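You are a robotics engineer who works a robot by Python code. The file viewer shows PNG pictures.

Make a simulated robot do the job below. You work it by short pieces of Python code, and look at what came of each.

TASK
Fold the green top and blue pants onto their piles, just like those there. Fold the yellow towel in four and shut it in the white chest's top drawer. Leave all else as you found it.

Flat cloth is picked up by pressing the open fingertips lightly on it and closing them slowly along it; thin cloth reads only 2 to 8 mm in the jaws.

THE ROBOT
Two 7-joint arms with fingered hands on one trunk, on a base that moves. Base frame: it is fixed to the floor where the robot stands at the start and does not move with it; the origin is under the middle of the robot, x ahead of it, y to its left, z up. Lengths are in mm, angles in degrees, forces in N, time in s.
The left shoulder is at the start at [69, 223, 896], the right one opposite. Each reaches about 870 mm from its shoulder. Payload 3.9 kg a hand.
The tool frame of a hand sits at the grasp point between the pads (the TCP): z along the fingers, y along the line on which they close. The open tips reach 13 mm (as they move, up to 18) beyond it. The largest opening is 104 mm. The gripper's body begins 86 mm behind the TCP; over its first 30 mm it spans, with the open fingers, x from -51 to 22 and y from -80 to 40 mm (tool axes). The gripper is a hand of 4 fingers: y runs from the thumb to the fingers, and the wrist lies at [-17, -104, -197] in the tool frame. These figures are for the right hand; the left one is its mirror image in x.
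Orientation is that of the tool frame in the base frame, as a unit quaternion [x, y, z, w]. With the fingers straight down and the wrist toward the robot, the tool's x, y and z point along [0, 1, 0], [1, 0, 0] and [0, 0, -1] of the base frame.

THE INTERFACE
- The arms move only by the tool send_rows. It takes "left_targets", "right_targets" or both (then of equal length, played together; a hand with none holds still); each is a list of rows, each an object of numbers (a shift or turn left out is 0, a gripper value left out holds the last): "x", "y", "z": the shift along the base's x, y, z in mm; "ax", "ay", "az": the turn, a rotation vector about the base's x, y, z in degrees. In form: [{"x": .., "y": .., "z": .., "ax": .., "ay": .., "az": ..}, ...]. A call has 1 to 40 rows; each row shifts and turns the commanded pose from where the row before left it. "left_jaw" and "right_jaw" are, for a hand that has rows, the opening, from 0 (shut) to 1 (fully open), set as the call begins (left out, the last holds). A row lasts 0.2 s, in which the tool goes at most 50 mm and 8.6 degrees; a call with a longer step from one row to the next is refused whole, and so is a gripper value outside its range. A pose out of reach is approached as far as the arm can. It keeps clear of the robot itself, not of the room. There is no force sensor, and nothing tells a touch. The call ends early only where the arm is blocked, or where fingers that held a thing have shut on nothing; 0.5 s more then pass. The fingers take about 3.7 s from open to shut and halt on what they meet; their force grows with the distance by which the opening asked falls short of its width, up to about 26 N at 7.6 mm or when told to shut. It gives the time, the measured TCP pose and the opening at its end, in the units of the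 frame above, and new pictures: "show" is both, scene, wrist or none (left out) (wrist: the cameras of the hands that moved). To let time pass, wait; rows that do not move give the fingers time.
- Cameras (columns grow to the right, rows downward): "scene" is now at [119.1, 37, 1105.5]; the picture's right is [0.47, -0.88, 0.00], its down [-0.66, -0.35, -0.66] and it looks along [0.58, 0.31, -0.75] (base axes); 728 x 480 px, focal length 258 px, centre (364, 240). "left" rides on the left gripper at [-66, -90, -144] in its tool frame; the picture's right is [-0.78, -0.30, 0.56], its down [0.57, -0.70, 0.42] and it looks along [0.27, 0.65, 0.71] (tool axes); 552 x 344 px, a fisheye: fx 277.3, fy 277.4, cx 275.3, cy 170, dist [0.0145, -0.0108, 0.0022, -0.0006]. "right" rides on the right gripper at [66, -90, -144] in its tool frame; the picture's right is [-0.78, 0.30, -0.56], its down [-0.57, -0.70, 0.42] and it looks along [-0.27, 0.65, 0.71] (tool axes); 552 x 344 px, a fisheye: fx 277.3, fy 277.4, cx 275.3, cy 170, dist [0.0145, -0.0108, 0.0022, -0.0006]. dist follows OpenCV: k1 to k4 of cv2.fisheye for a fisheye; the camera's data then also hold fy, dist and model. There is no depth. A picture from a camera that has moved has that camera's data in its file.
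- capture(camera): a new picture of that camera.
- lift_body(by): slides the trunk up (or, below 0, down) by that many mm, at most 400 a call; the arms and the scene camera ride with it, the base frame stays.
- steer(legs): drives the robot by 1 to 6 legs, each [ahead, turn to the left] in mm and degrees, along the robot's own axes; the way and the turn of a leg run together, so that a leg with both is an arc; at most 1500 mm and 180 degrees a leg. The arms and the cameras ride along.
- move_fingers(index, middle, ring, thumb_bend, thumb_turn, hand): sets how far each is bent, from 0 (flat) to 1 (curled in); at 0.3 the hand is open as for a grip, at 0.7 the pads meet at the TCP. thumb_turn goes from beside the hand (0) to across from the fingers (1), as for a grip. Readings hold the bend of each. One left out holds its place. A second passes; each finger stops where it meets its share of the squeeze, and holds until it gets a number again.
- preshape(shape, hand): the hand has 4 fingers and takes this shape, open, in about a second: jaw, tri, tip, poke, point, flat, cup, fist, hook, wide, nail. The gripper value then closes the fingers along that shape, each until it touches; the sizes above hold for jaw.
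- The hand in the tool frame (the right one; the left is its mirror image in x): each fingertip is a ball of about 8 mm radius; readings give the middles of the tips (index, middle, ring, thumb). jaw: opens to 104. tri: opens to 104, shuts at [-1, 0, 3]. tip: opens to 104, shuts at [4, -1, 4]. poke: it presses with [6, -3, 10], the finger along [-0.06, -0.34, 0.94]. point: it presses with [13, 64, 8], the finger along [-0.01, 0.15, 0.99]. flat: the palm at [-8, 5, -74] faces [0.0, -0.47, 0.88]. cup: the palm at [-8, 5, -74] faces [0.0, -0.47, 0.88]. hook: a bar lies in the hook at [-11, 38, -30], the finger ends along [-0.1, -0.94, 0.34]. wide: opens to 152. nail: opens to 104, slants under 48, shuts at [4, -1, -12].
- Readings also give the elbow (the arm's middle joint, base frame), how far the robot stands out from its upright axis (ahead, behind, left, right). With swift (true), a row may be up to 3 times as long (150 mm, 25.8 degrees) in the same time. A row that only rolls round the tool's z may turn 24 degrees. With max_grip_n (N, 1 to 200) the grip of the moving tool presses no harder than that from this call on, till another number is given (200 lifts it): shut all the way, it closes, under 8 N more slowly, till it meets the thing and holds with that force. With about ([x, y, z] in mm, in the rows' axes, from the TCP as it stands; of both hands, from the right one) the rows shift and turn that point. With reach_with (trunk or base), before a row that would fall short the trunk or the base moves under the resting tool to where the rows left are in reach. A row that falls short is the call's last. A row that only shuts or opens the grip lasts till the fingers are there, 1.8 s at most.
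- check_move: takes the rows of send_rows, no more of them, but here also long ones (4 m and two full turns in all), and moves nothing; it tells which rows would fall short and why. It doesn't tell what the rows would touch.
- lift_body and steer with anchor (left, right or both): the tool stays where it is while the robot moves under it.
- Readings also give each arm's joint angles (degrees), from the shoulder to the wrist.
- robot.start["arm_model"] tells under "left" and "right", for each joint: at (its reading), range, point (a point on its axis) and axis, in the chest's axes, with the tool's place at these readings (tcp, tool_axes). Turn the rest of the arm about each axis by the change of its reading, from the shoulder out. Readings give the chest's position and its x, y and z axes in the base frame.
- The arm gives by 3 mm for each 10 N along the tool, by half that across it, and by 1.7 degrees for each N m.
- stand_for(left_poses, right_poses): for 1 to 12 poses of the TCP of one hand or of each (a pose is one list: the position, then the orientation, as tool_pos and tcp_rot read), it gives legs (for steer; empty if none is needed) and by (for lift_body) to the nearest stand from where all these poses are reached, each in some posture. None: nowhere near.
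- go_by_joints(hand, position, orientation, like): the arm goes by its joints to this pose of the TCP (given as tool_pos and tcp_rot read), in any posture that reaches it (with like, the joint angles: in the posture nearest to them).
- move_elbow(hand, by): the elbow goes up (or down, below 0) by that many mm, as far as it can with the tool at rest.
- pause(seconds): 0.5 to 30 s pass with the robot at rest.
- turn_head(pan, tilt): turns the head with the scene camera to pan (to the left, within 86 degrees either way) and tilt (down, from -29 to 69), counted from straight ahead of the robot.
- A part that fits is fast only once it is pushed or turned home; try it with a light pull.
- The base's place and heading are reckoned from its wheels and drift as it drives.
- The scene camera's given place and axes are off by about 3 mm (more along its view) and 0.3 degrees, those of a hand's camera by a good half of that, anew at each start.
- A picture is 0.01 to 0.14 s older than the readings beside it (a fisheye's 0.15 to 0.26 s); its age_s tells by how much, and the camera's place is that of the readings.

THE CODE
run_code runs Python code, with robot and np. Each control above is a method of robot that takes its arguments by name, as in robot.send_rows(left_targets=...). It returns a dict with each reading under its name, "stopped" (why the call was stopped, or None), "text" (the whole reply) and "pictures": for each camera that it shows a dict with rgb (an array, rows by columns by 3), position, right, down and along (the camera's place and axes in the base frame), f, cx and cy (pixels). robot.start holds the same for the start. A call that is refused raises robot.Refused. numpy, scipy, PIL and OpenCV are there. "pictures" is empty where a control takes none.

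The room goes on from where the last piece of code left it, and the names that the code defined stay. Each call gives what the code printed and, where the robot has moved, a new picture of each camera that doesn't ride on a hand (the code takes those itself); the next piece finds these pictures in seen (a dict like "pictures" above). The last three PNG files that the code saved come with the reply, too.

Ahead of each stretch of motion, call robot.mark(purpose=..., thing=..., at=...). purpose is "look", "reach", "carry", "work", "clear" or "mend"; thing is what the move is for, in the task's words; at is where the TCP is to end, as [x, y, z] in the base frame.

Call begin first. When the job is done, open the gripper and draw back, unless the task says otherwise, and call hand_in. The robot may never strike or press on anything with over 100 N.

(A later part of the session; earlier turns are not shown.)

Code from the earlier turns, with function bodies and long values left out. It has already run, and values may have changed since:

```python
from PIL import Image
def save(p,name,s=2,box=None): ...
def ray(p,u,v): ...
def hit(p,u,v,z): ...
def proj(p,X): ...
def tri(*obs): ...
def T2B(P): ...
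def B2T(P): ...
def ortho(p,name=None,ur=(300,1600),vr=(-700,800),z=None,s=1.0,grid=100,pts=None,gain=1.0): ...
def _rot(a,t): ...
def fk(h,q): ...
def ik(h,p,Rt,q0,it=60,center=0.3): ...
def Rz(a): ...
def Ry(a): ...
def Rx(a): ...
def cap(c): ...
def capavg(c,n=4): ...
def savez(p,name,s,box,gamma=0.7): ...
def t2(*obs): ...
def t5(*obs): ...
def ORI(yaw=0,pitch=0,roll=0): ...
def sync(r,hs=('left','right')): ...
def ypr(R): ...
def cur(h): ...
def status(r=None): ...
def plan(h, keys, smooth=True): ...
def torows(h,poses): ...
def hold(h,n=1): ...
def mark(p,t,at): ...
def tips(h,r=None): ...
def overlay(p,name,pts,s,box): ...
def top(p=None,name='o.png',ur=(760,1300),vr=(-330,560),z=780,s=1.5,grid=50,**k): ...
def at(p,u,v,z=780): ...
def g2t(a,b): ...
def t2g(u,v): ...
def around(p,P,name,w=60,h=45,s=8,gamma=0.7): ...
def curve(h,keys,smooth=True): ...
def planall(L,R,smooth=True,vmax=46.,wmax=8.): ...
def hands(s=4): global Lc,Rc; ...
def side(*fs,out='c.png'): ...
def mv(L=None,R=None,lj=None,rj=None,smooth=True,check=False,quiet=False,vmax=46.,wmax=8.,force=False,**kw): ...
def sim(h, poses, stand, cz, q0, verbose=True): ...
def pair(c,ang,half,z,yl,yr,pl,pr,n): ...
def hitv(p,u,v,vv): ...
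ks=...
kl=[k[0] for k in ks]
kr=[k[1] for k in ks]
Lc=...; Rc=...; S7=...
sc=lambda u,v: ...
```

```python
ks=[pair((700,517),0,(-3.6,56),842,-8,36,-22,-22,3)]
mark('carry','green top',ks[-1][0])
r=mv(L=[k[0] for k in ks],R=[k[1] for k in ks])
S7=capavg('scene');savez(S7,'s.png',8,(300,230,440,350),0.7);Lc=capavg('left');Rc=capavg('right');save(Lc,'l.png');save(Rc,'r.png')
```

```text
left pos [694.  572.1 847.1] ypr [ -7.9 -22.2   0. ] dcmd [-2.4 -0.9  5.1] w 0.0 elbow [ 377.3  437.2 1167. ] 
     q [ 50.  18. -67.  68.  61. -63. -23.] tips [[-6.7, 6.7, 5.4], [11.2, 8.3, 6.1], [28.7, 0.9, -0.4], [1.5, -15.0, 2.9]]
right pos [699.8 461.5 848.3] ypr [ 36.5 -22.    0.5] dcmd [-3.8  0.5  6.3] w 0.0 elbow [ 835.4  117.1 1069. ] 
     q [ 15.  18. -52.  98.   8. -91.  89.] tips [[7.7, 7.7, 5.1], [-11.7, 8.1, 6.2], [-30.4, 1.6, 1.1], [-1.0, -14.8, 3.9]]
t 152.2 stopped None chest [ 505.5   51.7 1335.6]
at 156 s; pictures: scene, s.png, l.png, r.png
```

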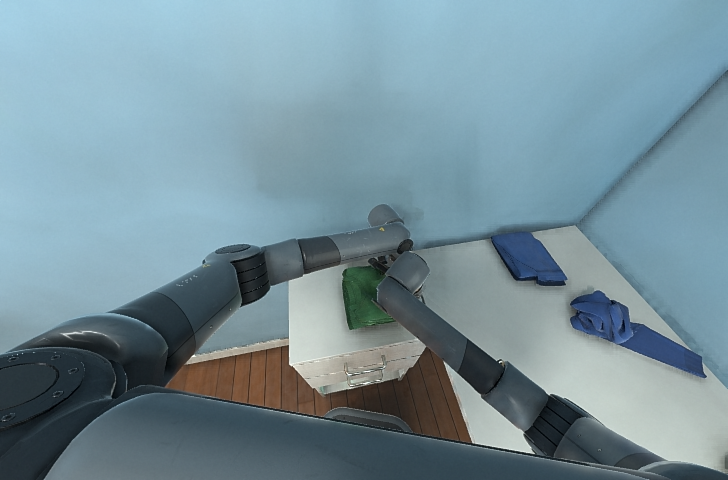

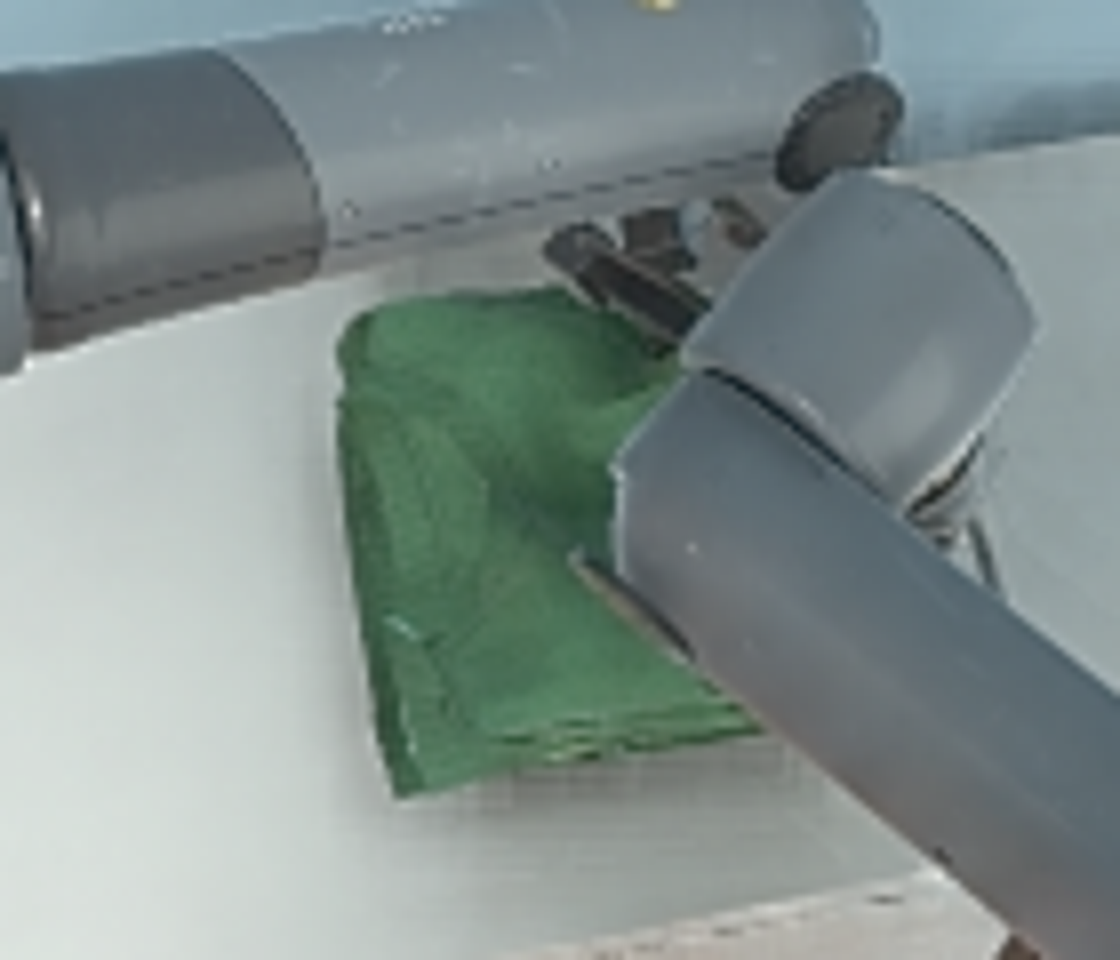

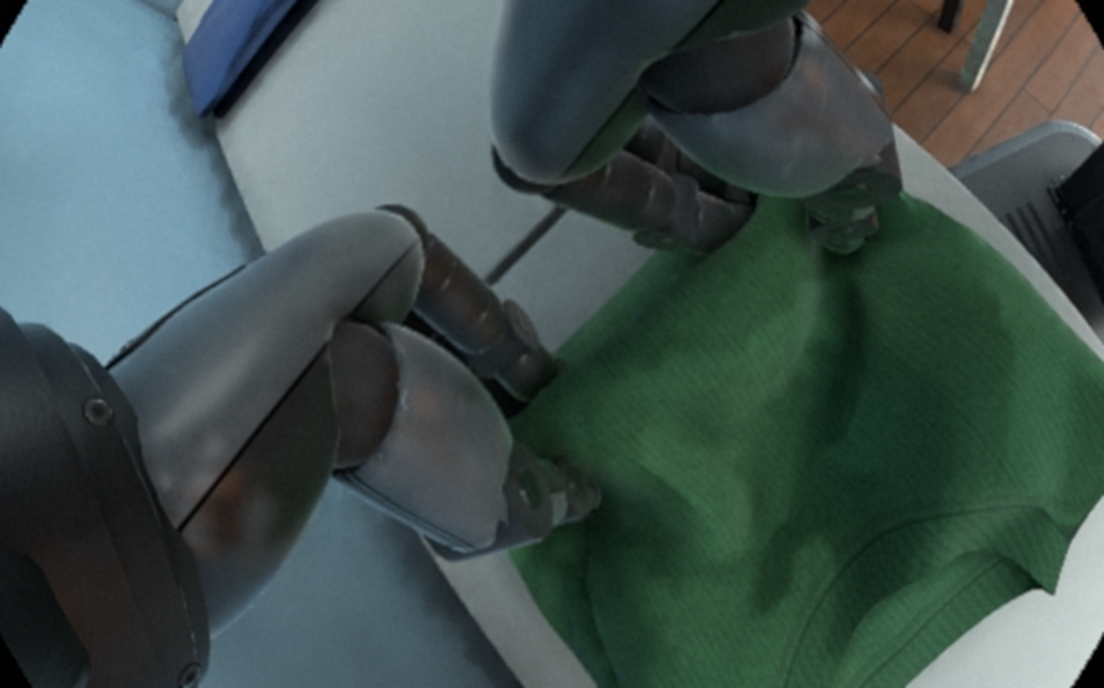

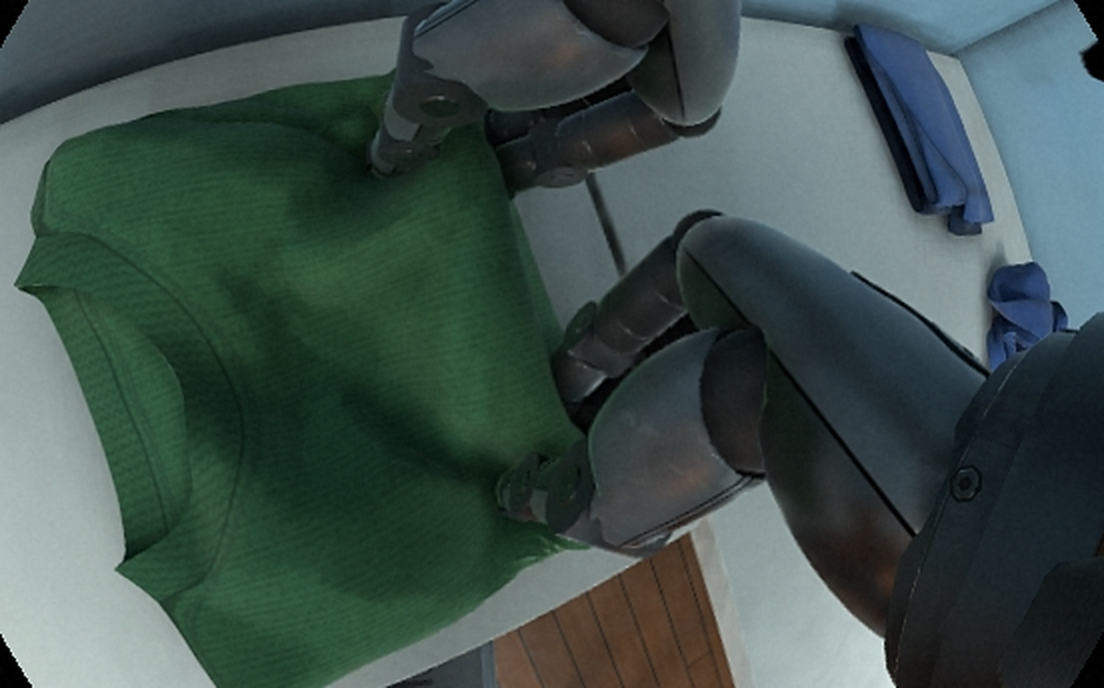

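```python
mark('clear','green top',[760,520,950])
kl=[(703,571,858,-8,-18,0,3),(716,569,868,-8,-12,0,2),(728,568,895,-8,-6,0,2)]
kr=[(709,463,858,36,-18,0,3),(720,470,868,36,-12,0,2),(730,472,895,36,-6,0,2)]
r=mv(L=kl,R=kr,lj=0.42,rj=0.42,quiet=True)
kl=[(700,560,940,0,0,0,2),(520,520,960,20,0,0,5)]
kr=[(760,450,930,45,0,0,2),(860,400,950,90,0,0,5)]
if mv(L=kl,R=kr,check=True):
    r=mv(L=kl,R=kr)
S7=capavg('scene');savez(S7,'s.png',8,(300,230,440,350),0.7);Lc=capavg('left');Rc=capavg('right');save(Lc,'l.png');save(Rc,'r.png')
```

```text
rows 8 | every row is in reach
left pos [519.4 517.8 960.6] ypr [19.9  0.  -0.3] dcmd [-0.6 -2.2  0.6] w 44.6 elbow [ 106.1  335.1 1198.1] 
     q [  9.  64. -41. 131.  46. -49.   8.] tips [[-8.7, 29.0, 3.7], [11.3, 29.2, 3.9], [32.2, 29.1, 0.8], [-2.0, -31.2, 2.7]]
right pos [859.5 399.2 951. ] ypr [89.9 -0.   0. ] dcmd [-0.5 -0.8  1. ] w 43.4 elbow [1009.8  -15.  1239. ] 
     q [  4.  75. -45. 132.  19. -45.  53.] tips [[10.0, 29.8, 3.9], [-10.6, 28.7, 4.5], [-32.1, 29.7, 0.6], [-0.3, -30.1, 2.8]]
t 161.0 stopped None chest [ 508.1   55.1 1334.6]
at 161 s; pictures: scene, s.png, l.png, r.png
```

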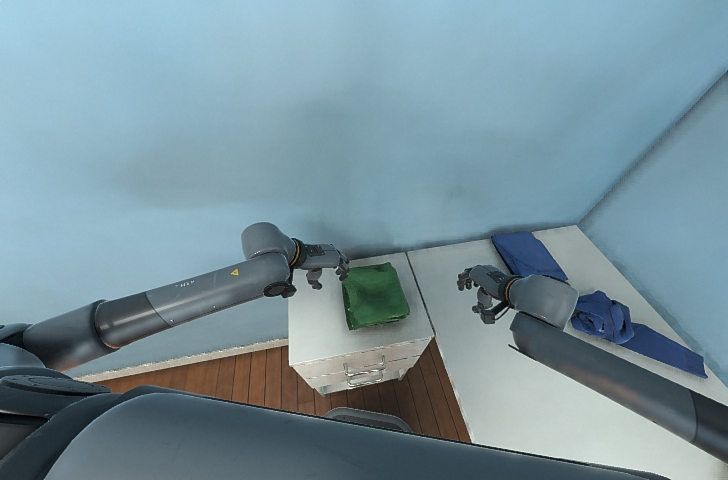

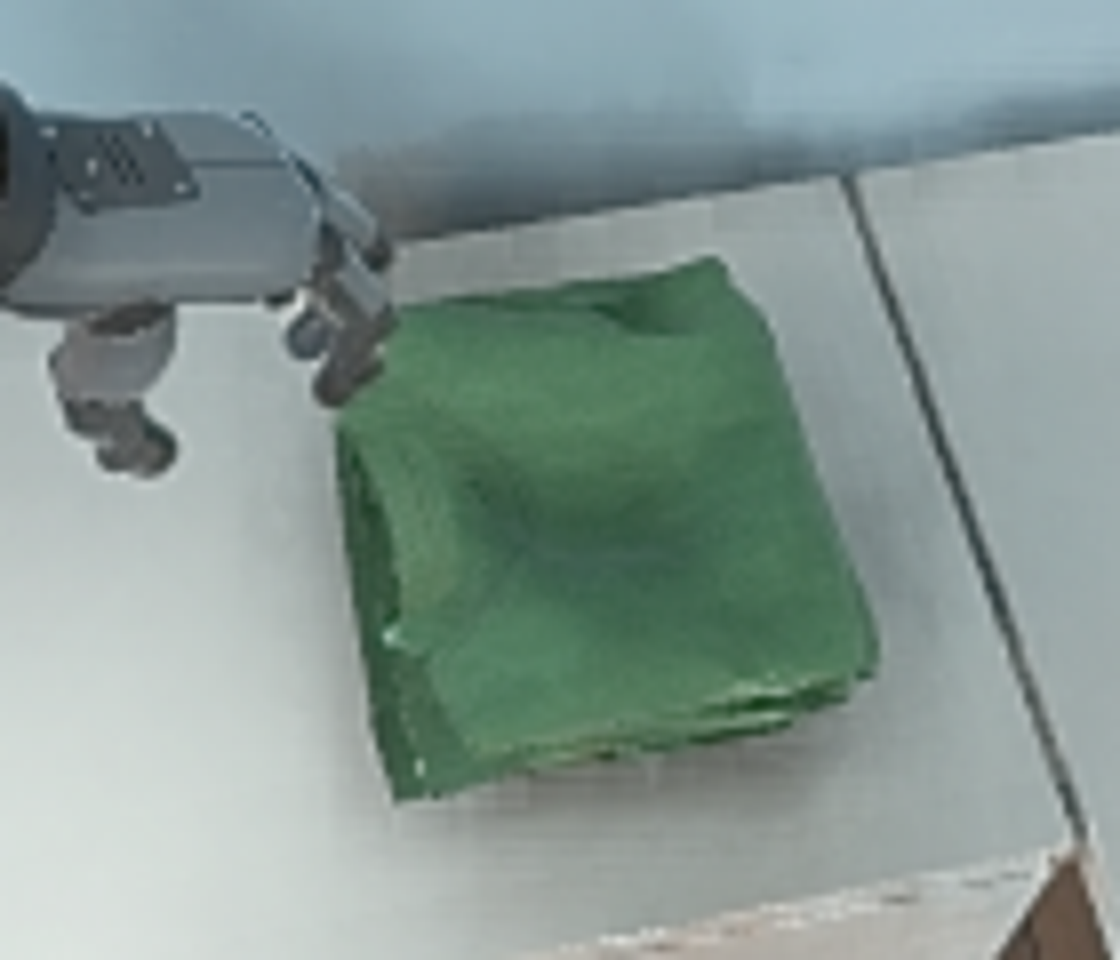

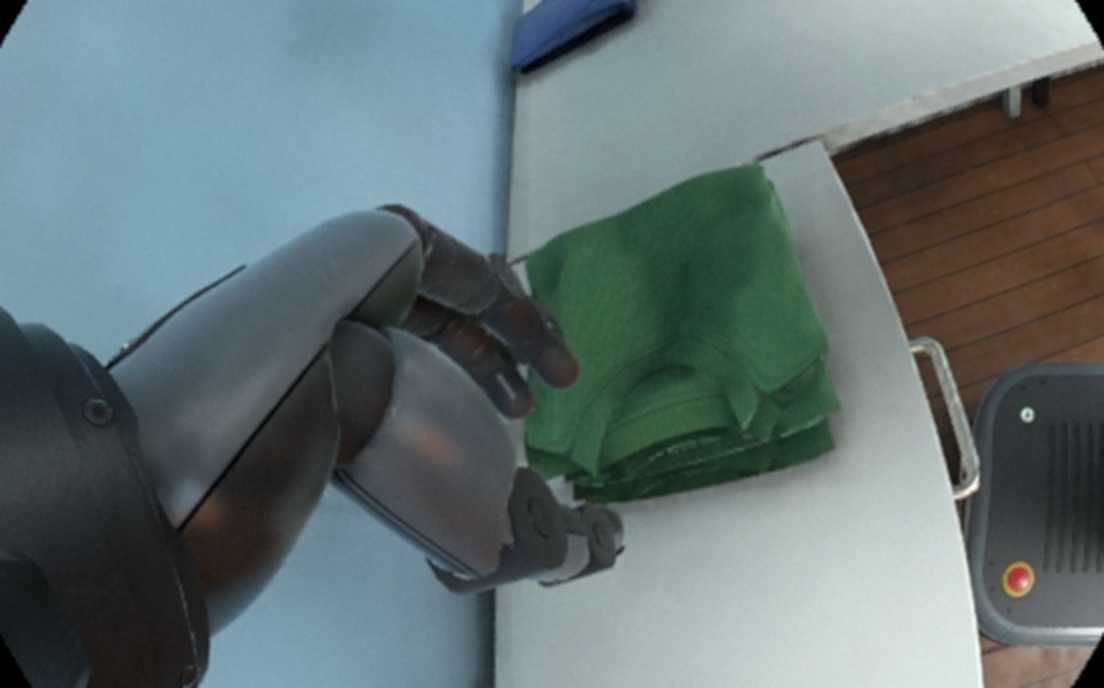

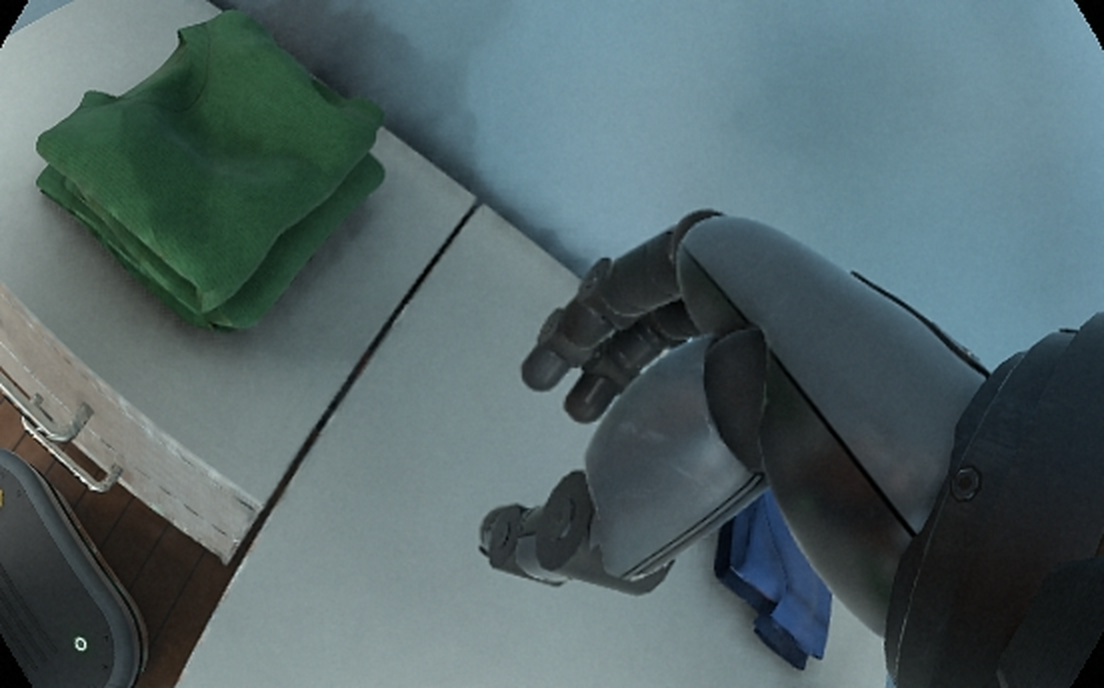

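```python
print('far-right',t2(sc(876,660),(Lc,760,168),(Rc,205,305)))
print('far-left',t2(sc(718,260),(Lc,527,258),(Rc,383,112)))
print('sh R',t2((Lc,828,350),(Rc,37,148),sc(470,752)))
print('neck L',t2((Lc,596,474),(Rc,180,30)),'neck R',t2((Lc,745,433),(Rc,87,93),sc(388,637)))
print('pile near-right top',t2((Lc,840,410),(Rc,37,183)))
ortho(S7,'a.png',ur=(500,800),vr=(380,680),z=845,s=2.4,grid=50,gain=1.3);ortho(Lc,'b.png',ur=(500,800),vr=(380,680),z=845,s=2.4,grid=50,gain=1.3);side('a.png','b.png')
savez(Lc,'l.png',6,(250,150,440,270),0.6)
```

```text
far-right (array([719. , 428.9, 844. ]), array([3.9, 6.8, 7.3]))
far-left (array([708.9, 598.8, 859.1]), array([6.5, 6.8, 0.3]))
sh R (array([577.8, 426.4, 851.1]), array([5.8, 2.5, 3.4]))
neck L (array([549.1, 566.4, 844.7]), array([2., 2.])) neck R (array([555.1, 478.7, 839.8]), array([4.9, 1.8, 5.3]))
pile near-right top (array([563.1, 431.3, 808. ]), array([3.7, 3.7]))
at 161 s; pictures: c.png, l.png
```

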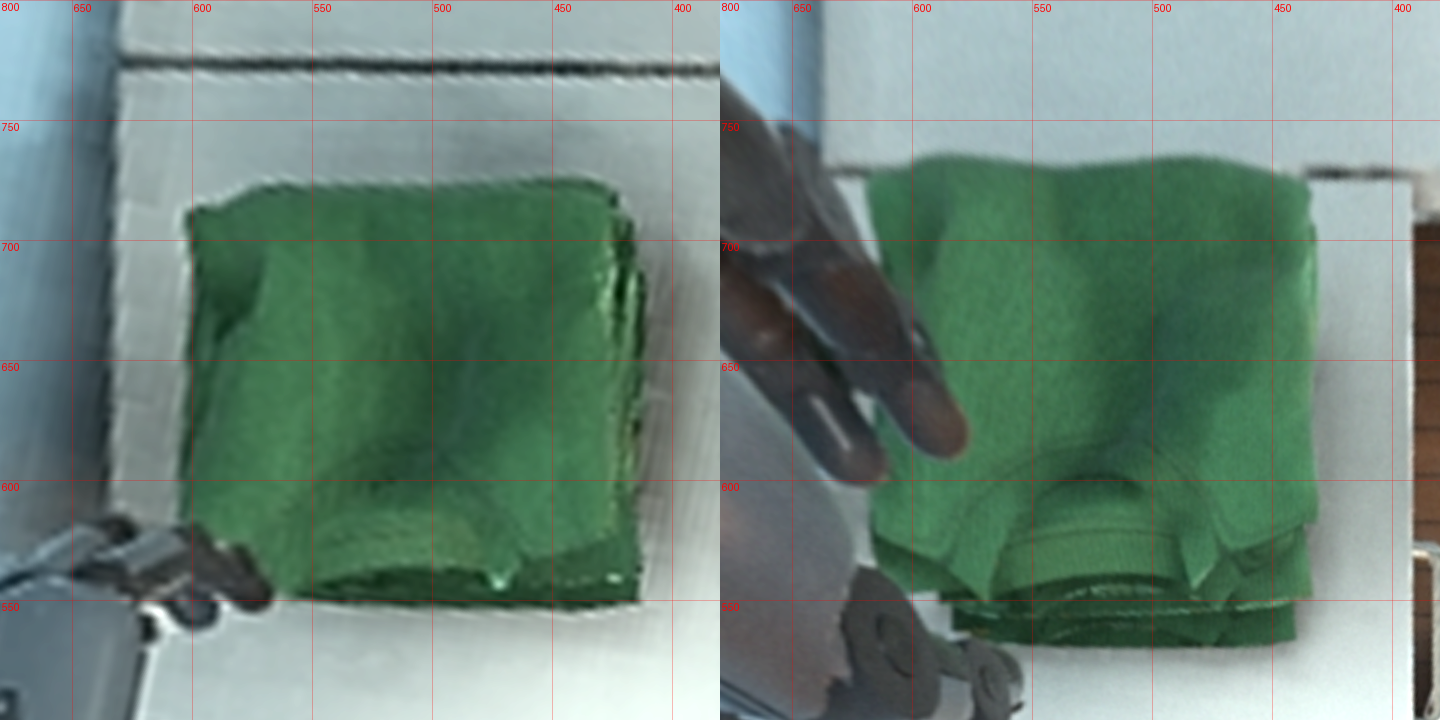

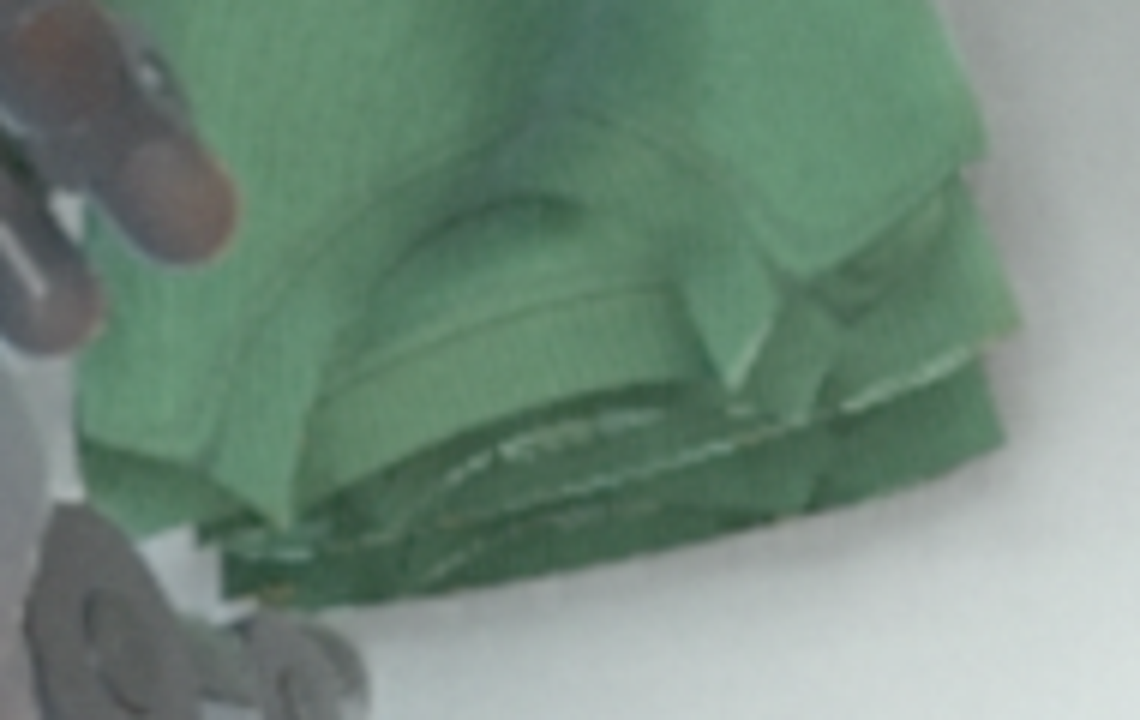

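```python
mark('reach','blue pants',[1068,233,960])
r=robot.steer(legs=[[0,-40],[125,-30]]);sync(r);status(r);print(r['robot x, y, heading'])
mark('look','pile of blue pants',[1090,555,925])
kl=[(1085,420,945,-15,0,0,5),(1090,555,925,15,0,0,5)]
kr=[(1030,-220,950,50,0,0,6)]
if mv(L=kl,R=kr,check=True): r=mv(L=kl,R=kr)
S8=capavg('scene',6);Lc=capavg('left',8);Rc=capavg('right');savez(Lc,'l.png',2,(0,0,552,344),0.7);top(S8,ur=(760,1560),vr=(-350,750),z=775,s=1.2,grid=100)
```

```text
left pos [1061.2  250.3  960.3] ypr [-48.4  -0.1  -0.5] dcmd [0. 0. 0.] w 44.6 elbow [ 738.7  567.4 1196.8] 
     q [  9.  64. -41. 131.  46. -49.   8.] tips [[-8.7, 29.0, 3.7], [11.3, 29.2, 3.9], [32.2, 29.1, 0.8], [-2.0, -31.2, 2.7]]
right pos [1076.7 -109.3  950.3] ypr [21.6 -0.   0. ] dcmd [0. 0. 0.] w 43.4 elbow [ 746.7 -402.3 1238.8] 
     q [  4.  75. -45. 132.  19. -45.  53.] tips [[10.0, 29.8, 3.9], [-10.6, 28.7, 4.5], [-32.1, 29.7, 0.6], [-0.3, -30.1, 2.8]]
t 165.1 stopped None chest [ 626.3   89.5 1334.4]
[615.2, -143.1, -19.2]
rows 10 | every row is in reach
left pos [1088.8  555.2  925.1] ypr [15. -0.  0.] dcmd [-1.2  0.2  0.1] w 44.6 elbow [ 642.5  567.  1196.9] 
     q [-17.  62. -11. 111.  28. -46.  46.] tips [[-8.7, 29.0, 3.7], [11.3, 29.2, 3.9], [32.2, 29.1, 0.8], [-2.0, -31.2, 2.7]]
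right pos [1029.5 -220.1  950.7] ypr [50.1  0.2 -0. ] dcmd [-0.5 -0.1  0.7] w 43.4 elbow [ 744.4 -412.6 1395.1] 
     q [ 21. 106. -63. 131.  91. -12. -23.] tips [[10.0, 29.8, 3.9], [-10.6, 28.7, 4.5], [-32.1, 29.7, 0.6], [-0.3, -30.1, 2.8]]
t 167.7 stopped None chest [ 625.7   89.7 1334.5]
at 168 s; pictures: scene, l.png, o.png
```

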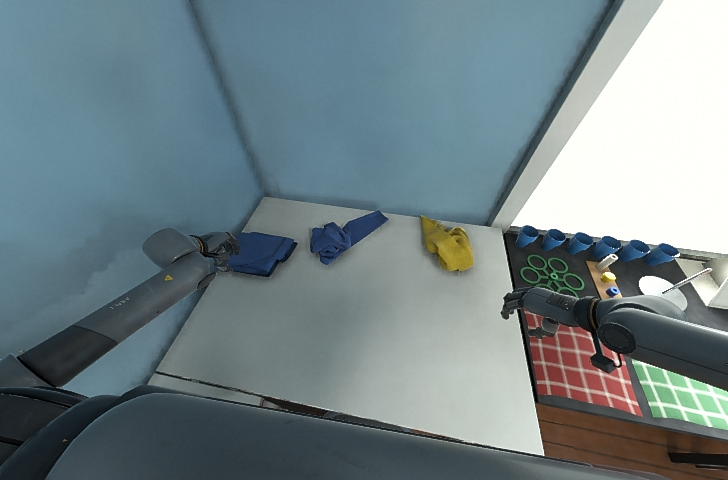

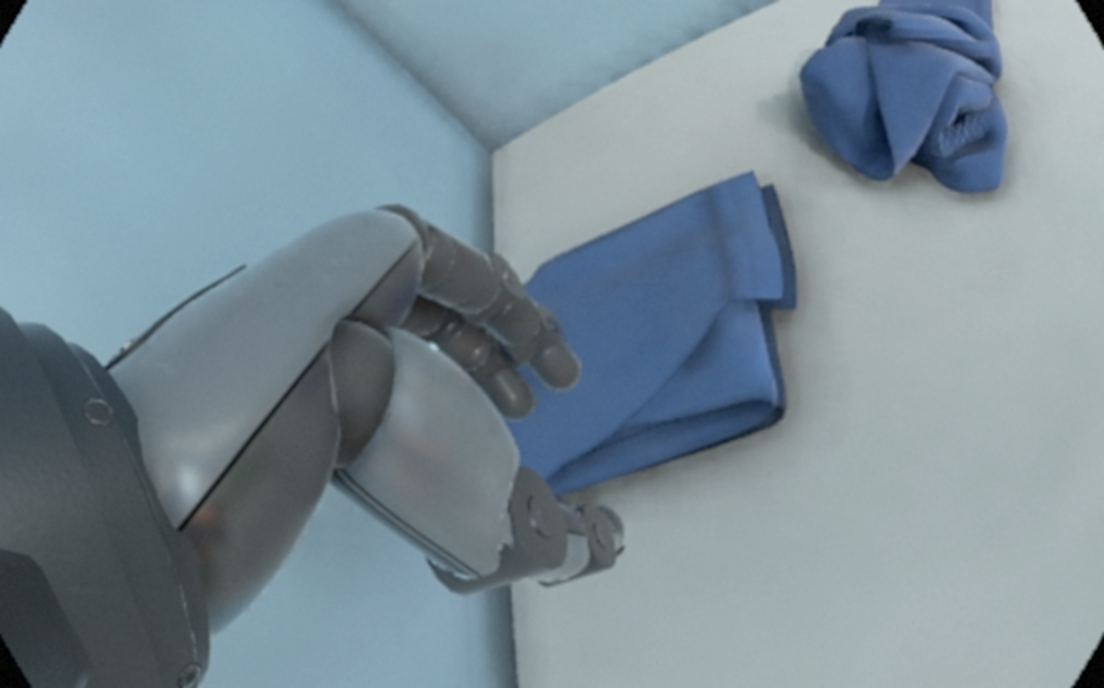

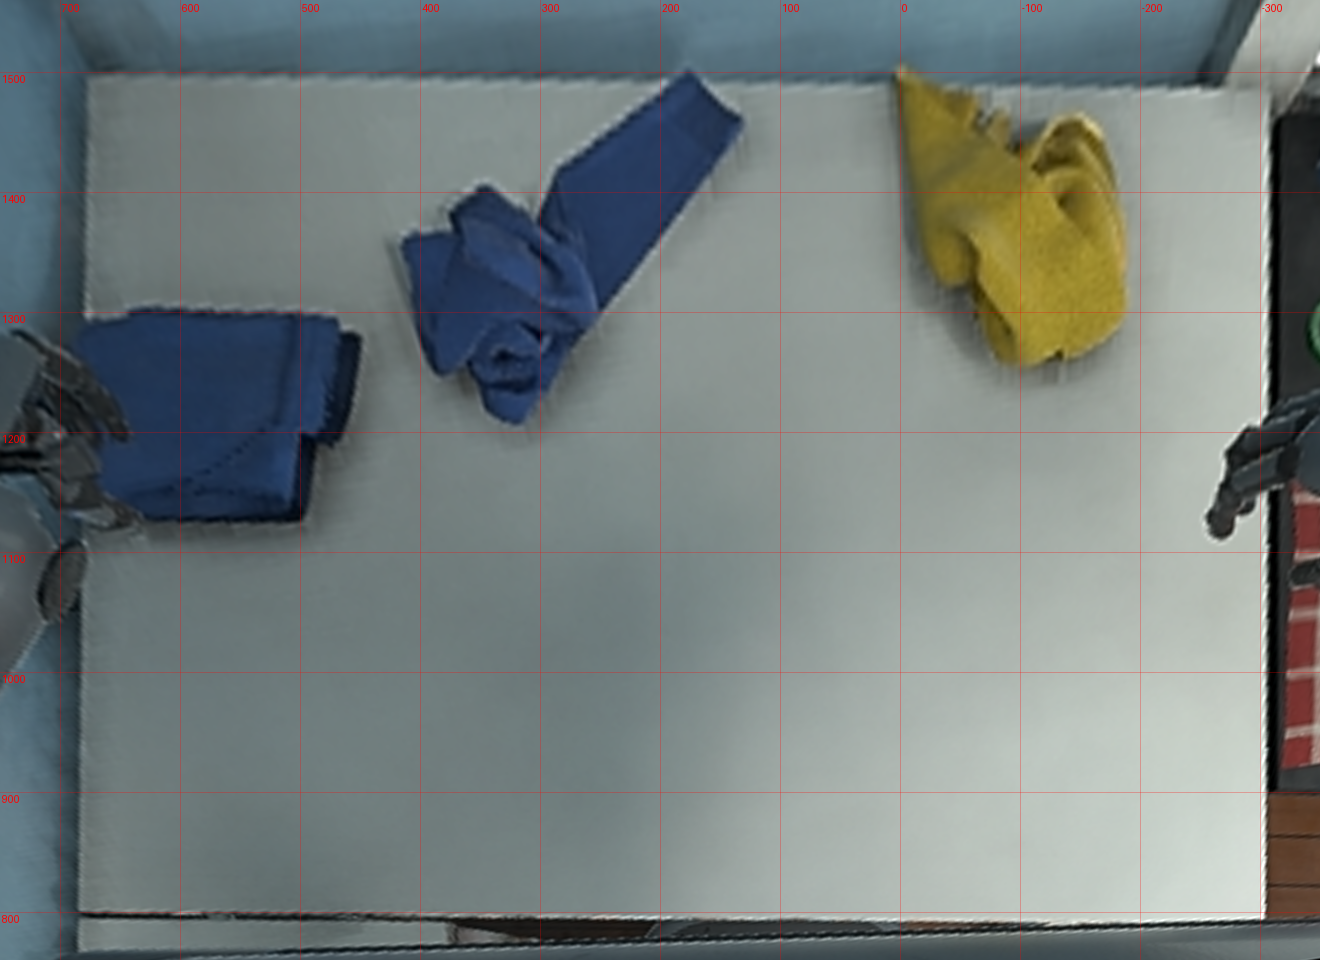

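```python
L8=Lc
def enh(p,name,s,box,lo=None,hi=None,ch=2):
    a=p['rgb'][box[1]:box[3],box[0]:box[2]].astype(float)
    g=a.sum(2)/3
    lo=np.percentile(g,0.5) if lo is None else lo;hi=np.percentile(g,60)*1.5 if hi is None else hi
    a=np.clip((a-lo*.8)/(hi-lo*.8),0,1)**.8*255
    Image.fromarray(a.astype(np.uint8)).resize((int(a.shape[1]*s),int(a.shape[0]*s)),Image.BICUBIC).save(name)
enh(L8,'a.png',6,(245,75,410,260),hi=110);enh(L8,'b.png',9,(390,0,515,105),hi=110);enh(S8,'c.png',12,(300,200,400,275),hi=100)
```

```text
at 168 s; pictures: a.png, b.png, c.png
```

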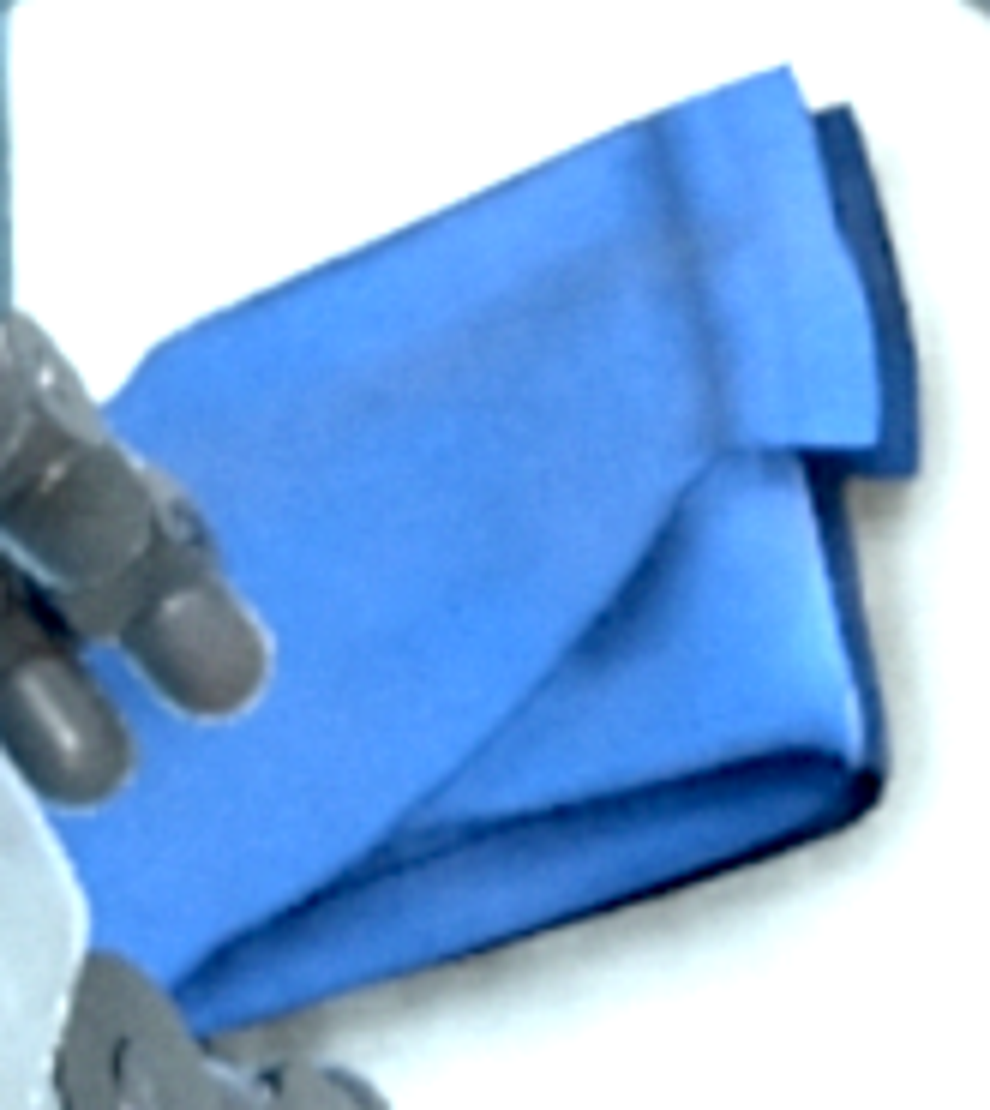

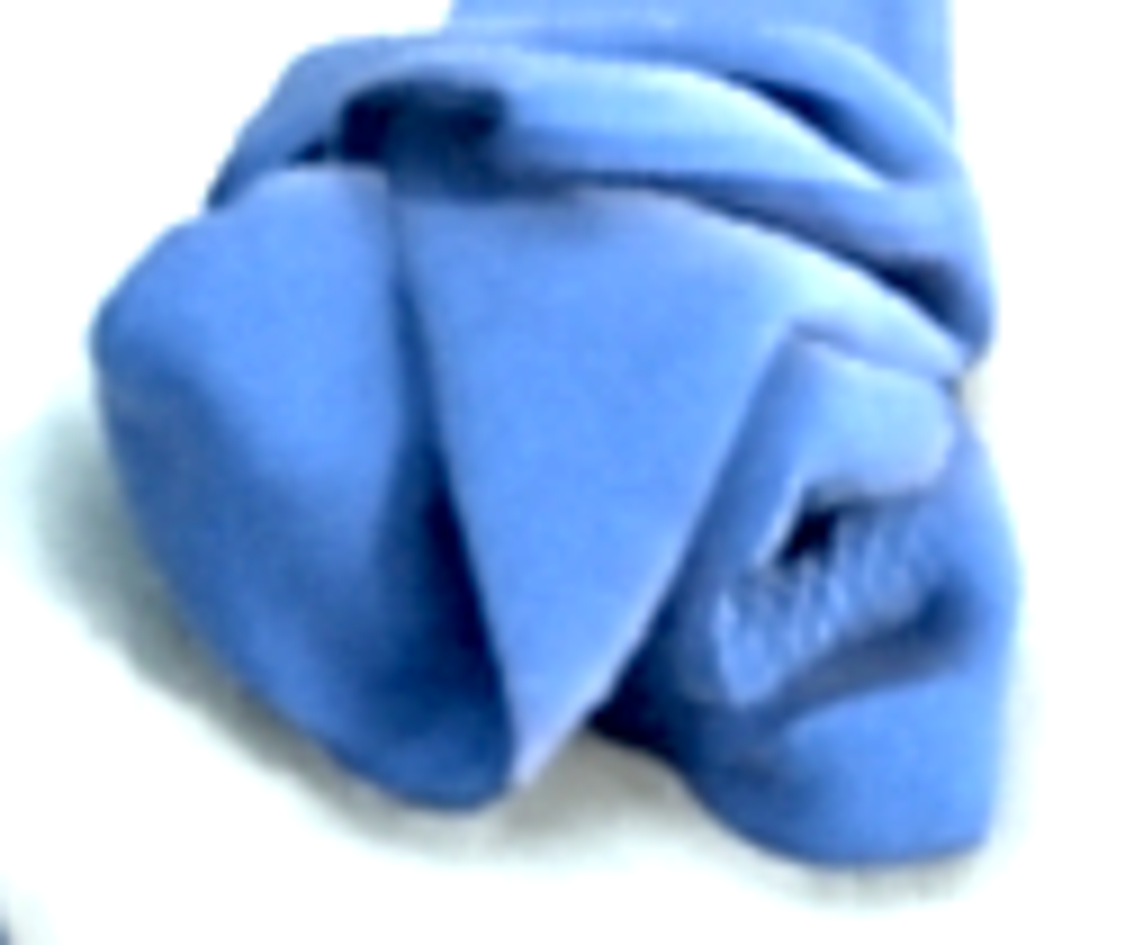

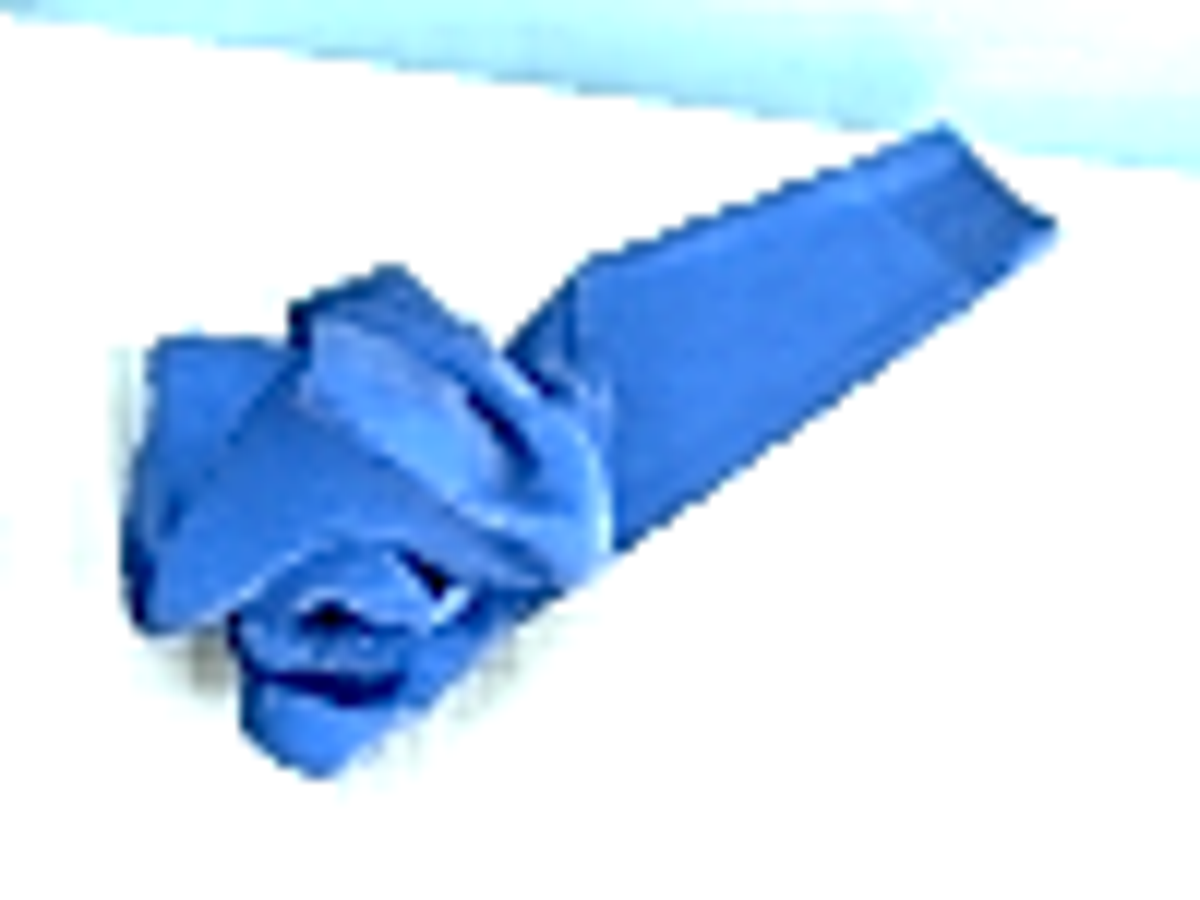

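```python
def tp(*obs):
    X,e=tri(*obs);return B2T(X),np.round(e,1)
lb=lambda u,v:(L8,390+u/9-.45,v/9-.45);s_=lambda u,v:(S8,300+u/12-.45,200+v/12-.45);la=lambda u,v:(L8,245+u/6-.4,75+v/6-.4)
print('hole',tp(lb(810,545),s_(330,618)))
print('tri tip',tp(lb(515,780),s_(150,630)),'far-left',tp(lb(95,330),s_(155,342)),'near tip',tp(lb(985,845),s_(325,778)))
print('top hole',tp(lb(420,110),s_(300,335)))
print('waist far',tp(la(790,65),(S8,293,238.5)),'waist near',tp(la(880,440),(S8,279,261)))
for nm,(u,v) in dict(waistfar=(790,65),waistnear=(880,440),foldnear=(860,755),crotch=(150,350),lowfar=(850,103),lownear=(917,472)).items():
    print(nm,at(*la(u,v),800),at(*la(u,v),785))
ortho(L8,'a.png',ur=(1080,1440),vr=(220,700),z=800,s=2.6,grid=50,gain=1.6)
ortho(S8,'b.png',ur=(1080,1440),vr=(220,700),z=800,s=2.6,grid=50,gain=2.0)
```

```text
hole (array([1247.7,  323.4,  803.2]), array([3.4, 3.4]))
tri tip (array([1242.5,  378.5,  790.2]), array([3., 3.])) far-left (array([1325.3,  398. ,  823.7]), array([4.2, 4.2])) near tip (array([1210.6,  317.8,  775.3]), array([3.3, 3.3]))
top hole (array([1311.3,  344.3,  850. ]), array([1.5, 1.5]))
waist far (array([1279.8,  460.3,  804.3]), array([3.6, 3.6])) waist near (array([1183.5,  475.9,  800.3]), array([5.6, 5.6]))
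waistfar [1288.8  461.5  800. ] [1303.9  461.1  785. ]
waistnear [1190.3  476.5  800. ] [1199.8  477.   785. ]
foldnear [1132.8  498.9  800. ] [1139.2  500.6  785. ]
crotch [1298.2  632.3  800. ] [1313.8  641.4  785. ]
lowfar [1270.8  453.5  800. ] [1284.8  452.6  785. ]
lownear [1180.8  472.3  800. ] [1189.8  472.5  785. ]
at 168 s; pictures: a.png, b.png
```

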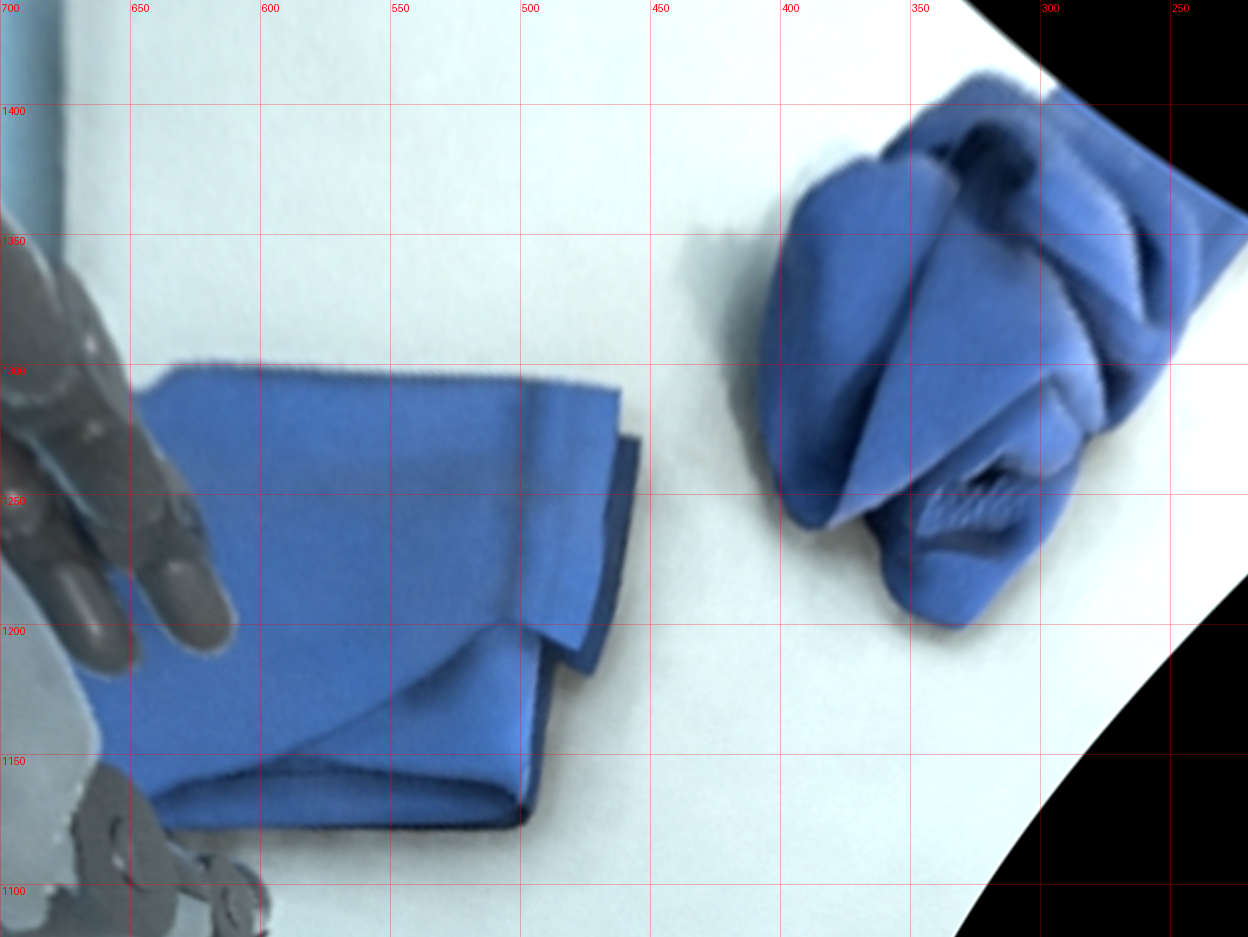

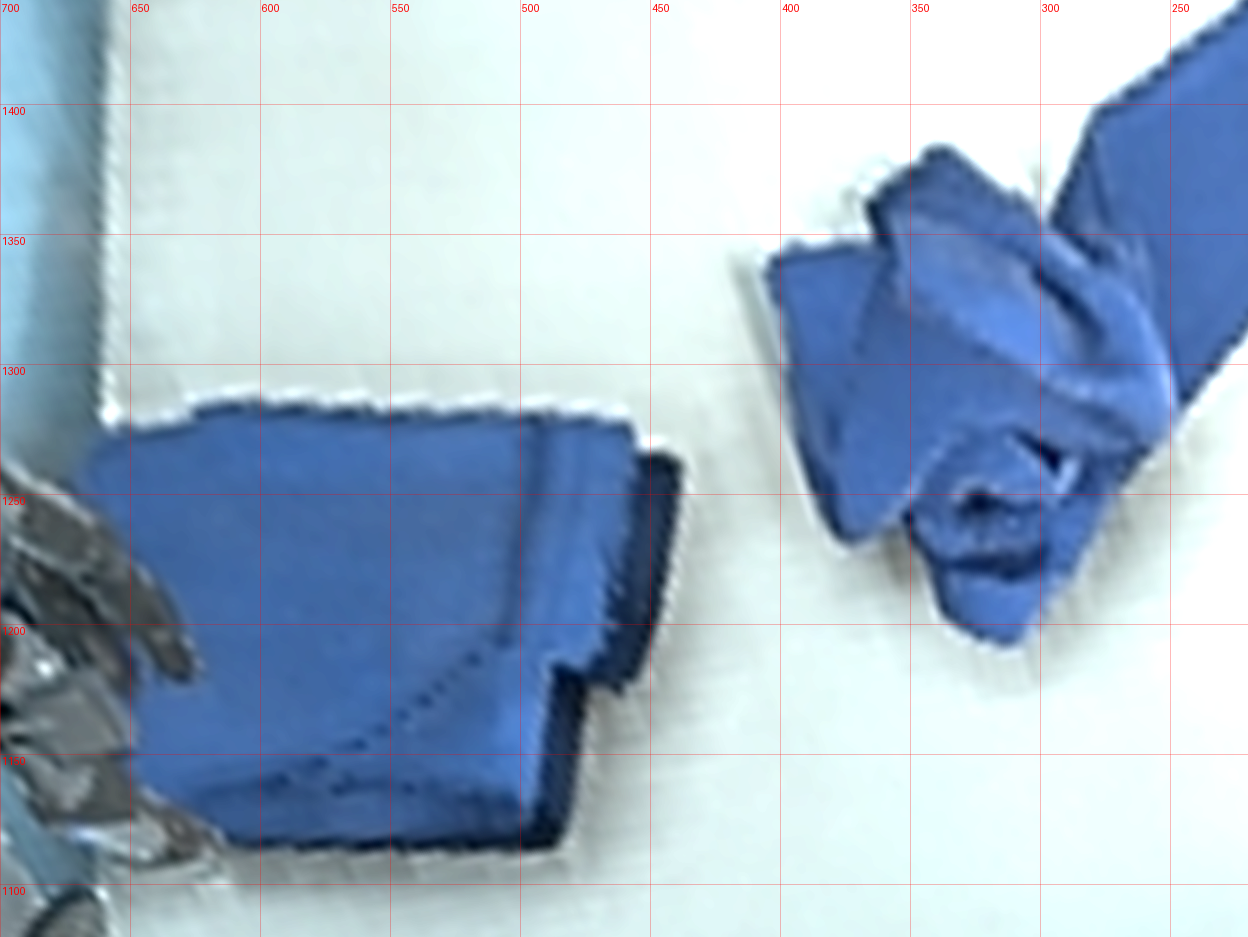

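```python
mark('reach','blue pants (cuff in the heap)',[1225,314,865])
kl=[(1130,420,920,17,10,0,4),(1225,314,865,20,20,0,5)]
r=mv(L=kl,lj=0.42)
L9=capavg('left',6);enh(L9,'a.png',4,(180,60,460,340),hi=110);S9=capavg('scene')
overlay(L9,'b.png',np.vstack([tips('left'),T2B([1247.7,323.4,803.2])]),2,(0,0,552,344))
```

```text
left pos [1224.2  315.   864.8] ypr [19.9 19.9  0.3] dcmd [-0.8  1.  -0.2] w 44.6 elbow [ 748.6  405.2 1065.2] 
     q [  7.  22. -35.  83. -35. -50.  78.] tips [[-8.7, 29.0, 3.7], [11.3, 29.2, 3.9], [32.2, 29.1, 0.8], [0.6, -30.2, 3.1]]
right pos [1029.2 -220.   950.8] ypr [50.1  0.2 -0. ] dcmd [-0.8  0.   0.8] w 43.4 elbow [ 745.4 -412.3 1395. ] 
     q [ 21. 106. -63. 131.  91. -12. -23.] tips [[10.0, 29.8, 3.9], [-10.6, 28.7, 4.5], [-32.1, 29.7, 0.6], [-0.3, -30.1, 2.8]]
t 170.7 stopped None chest [ 625.4   89.7 1334.7]
at 171 s; pictures: scene, a.png, b.png
```

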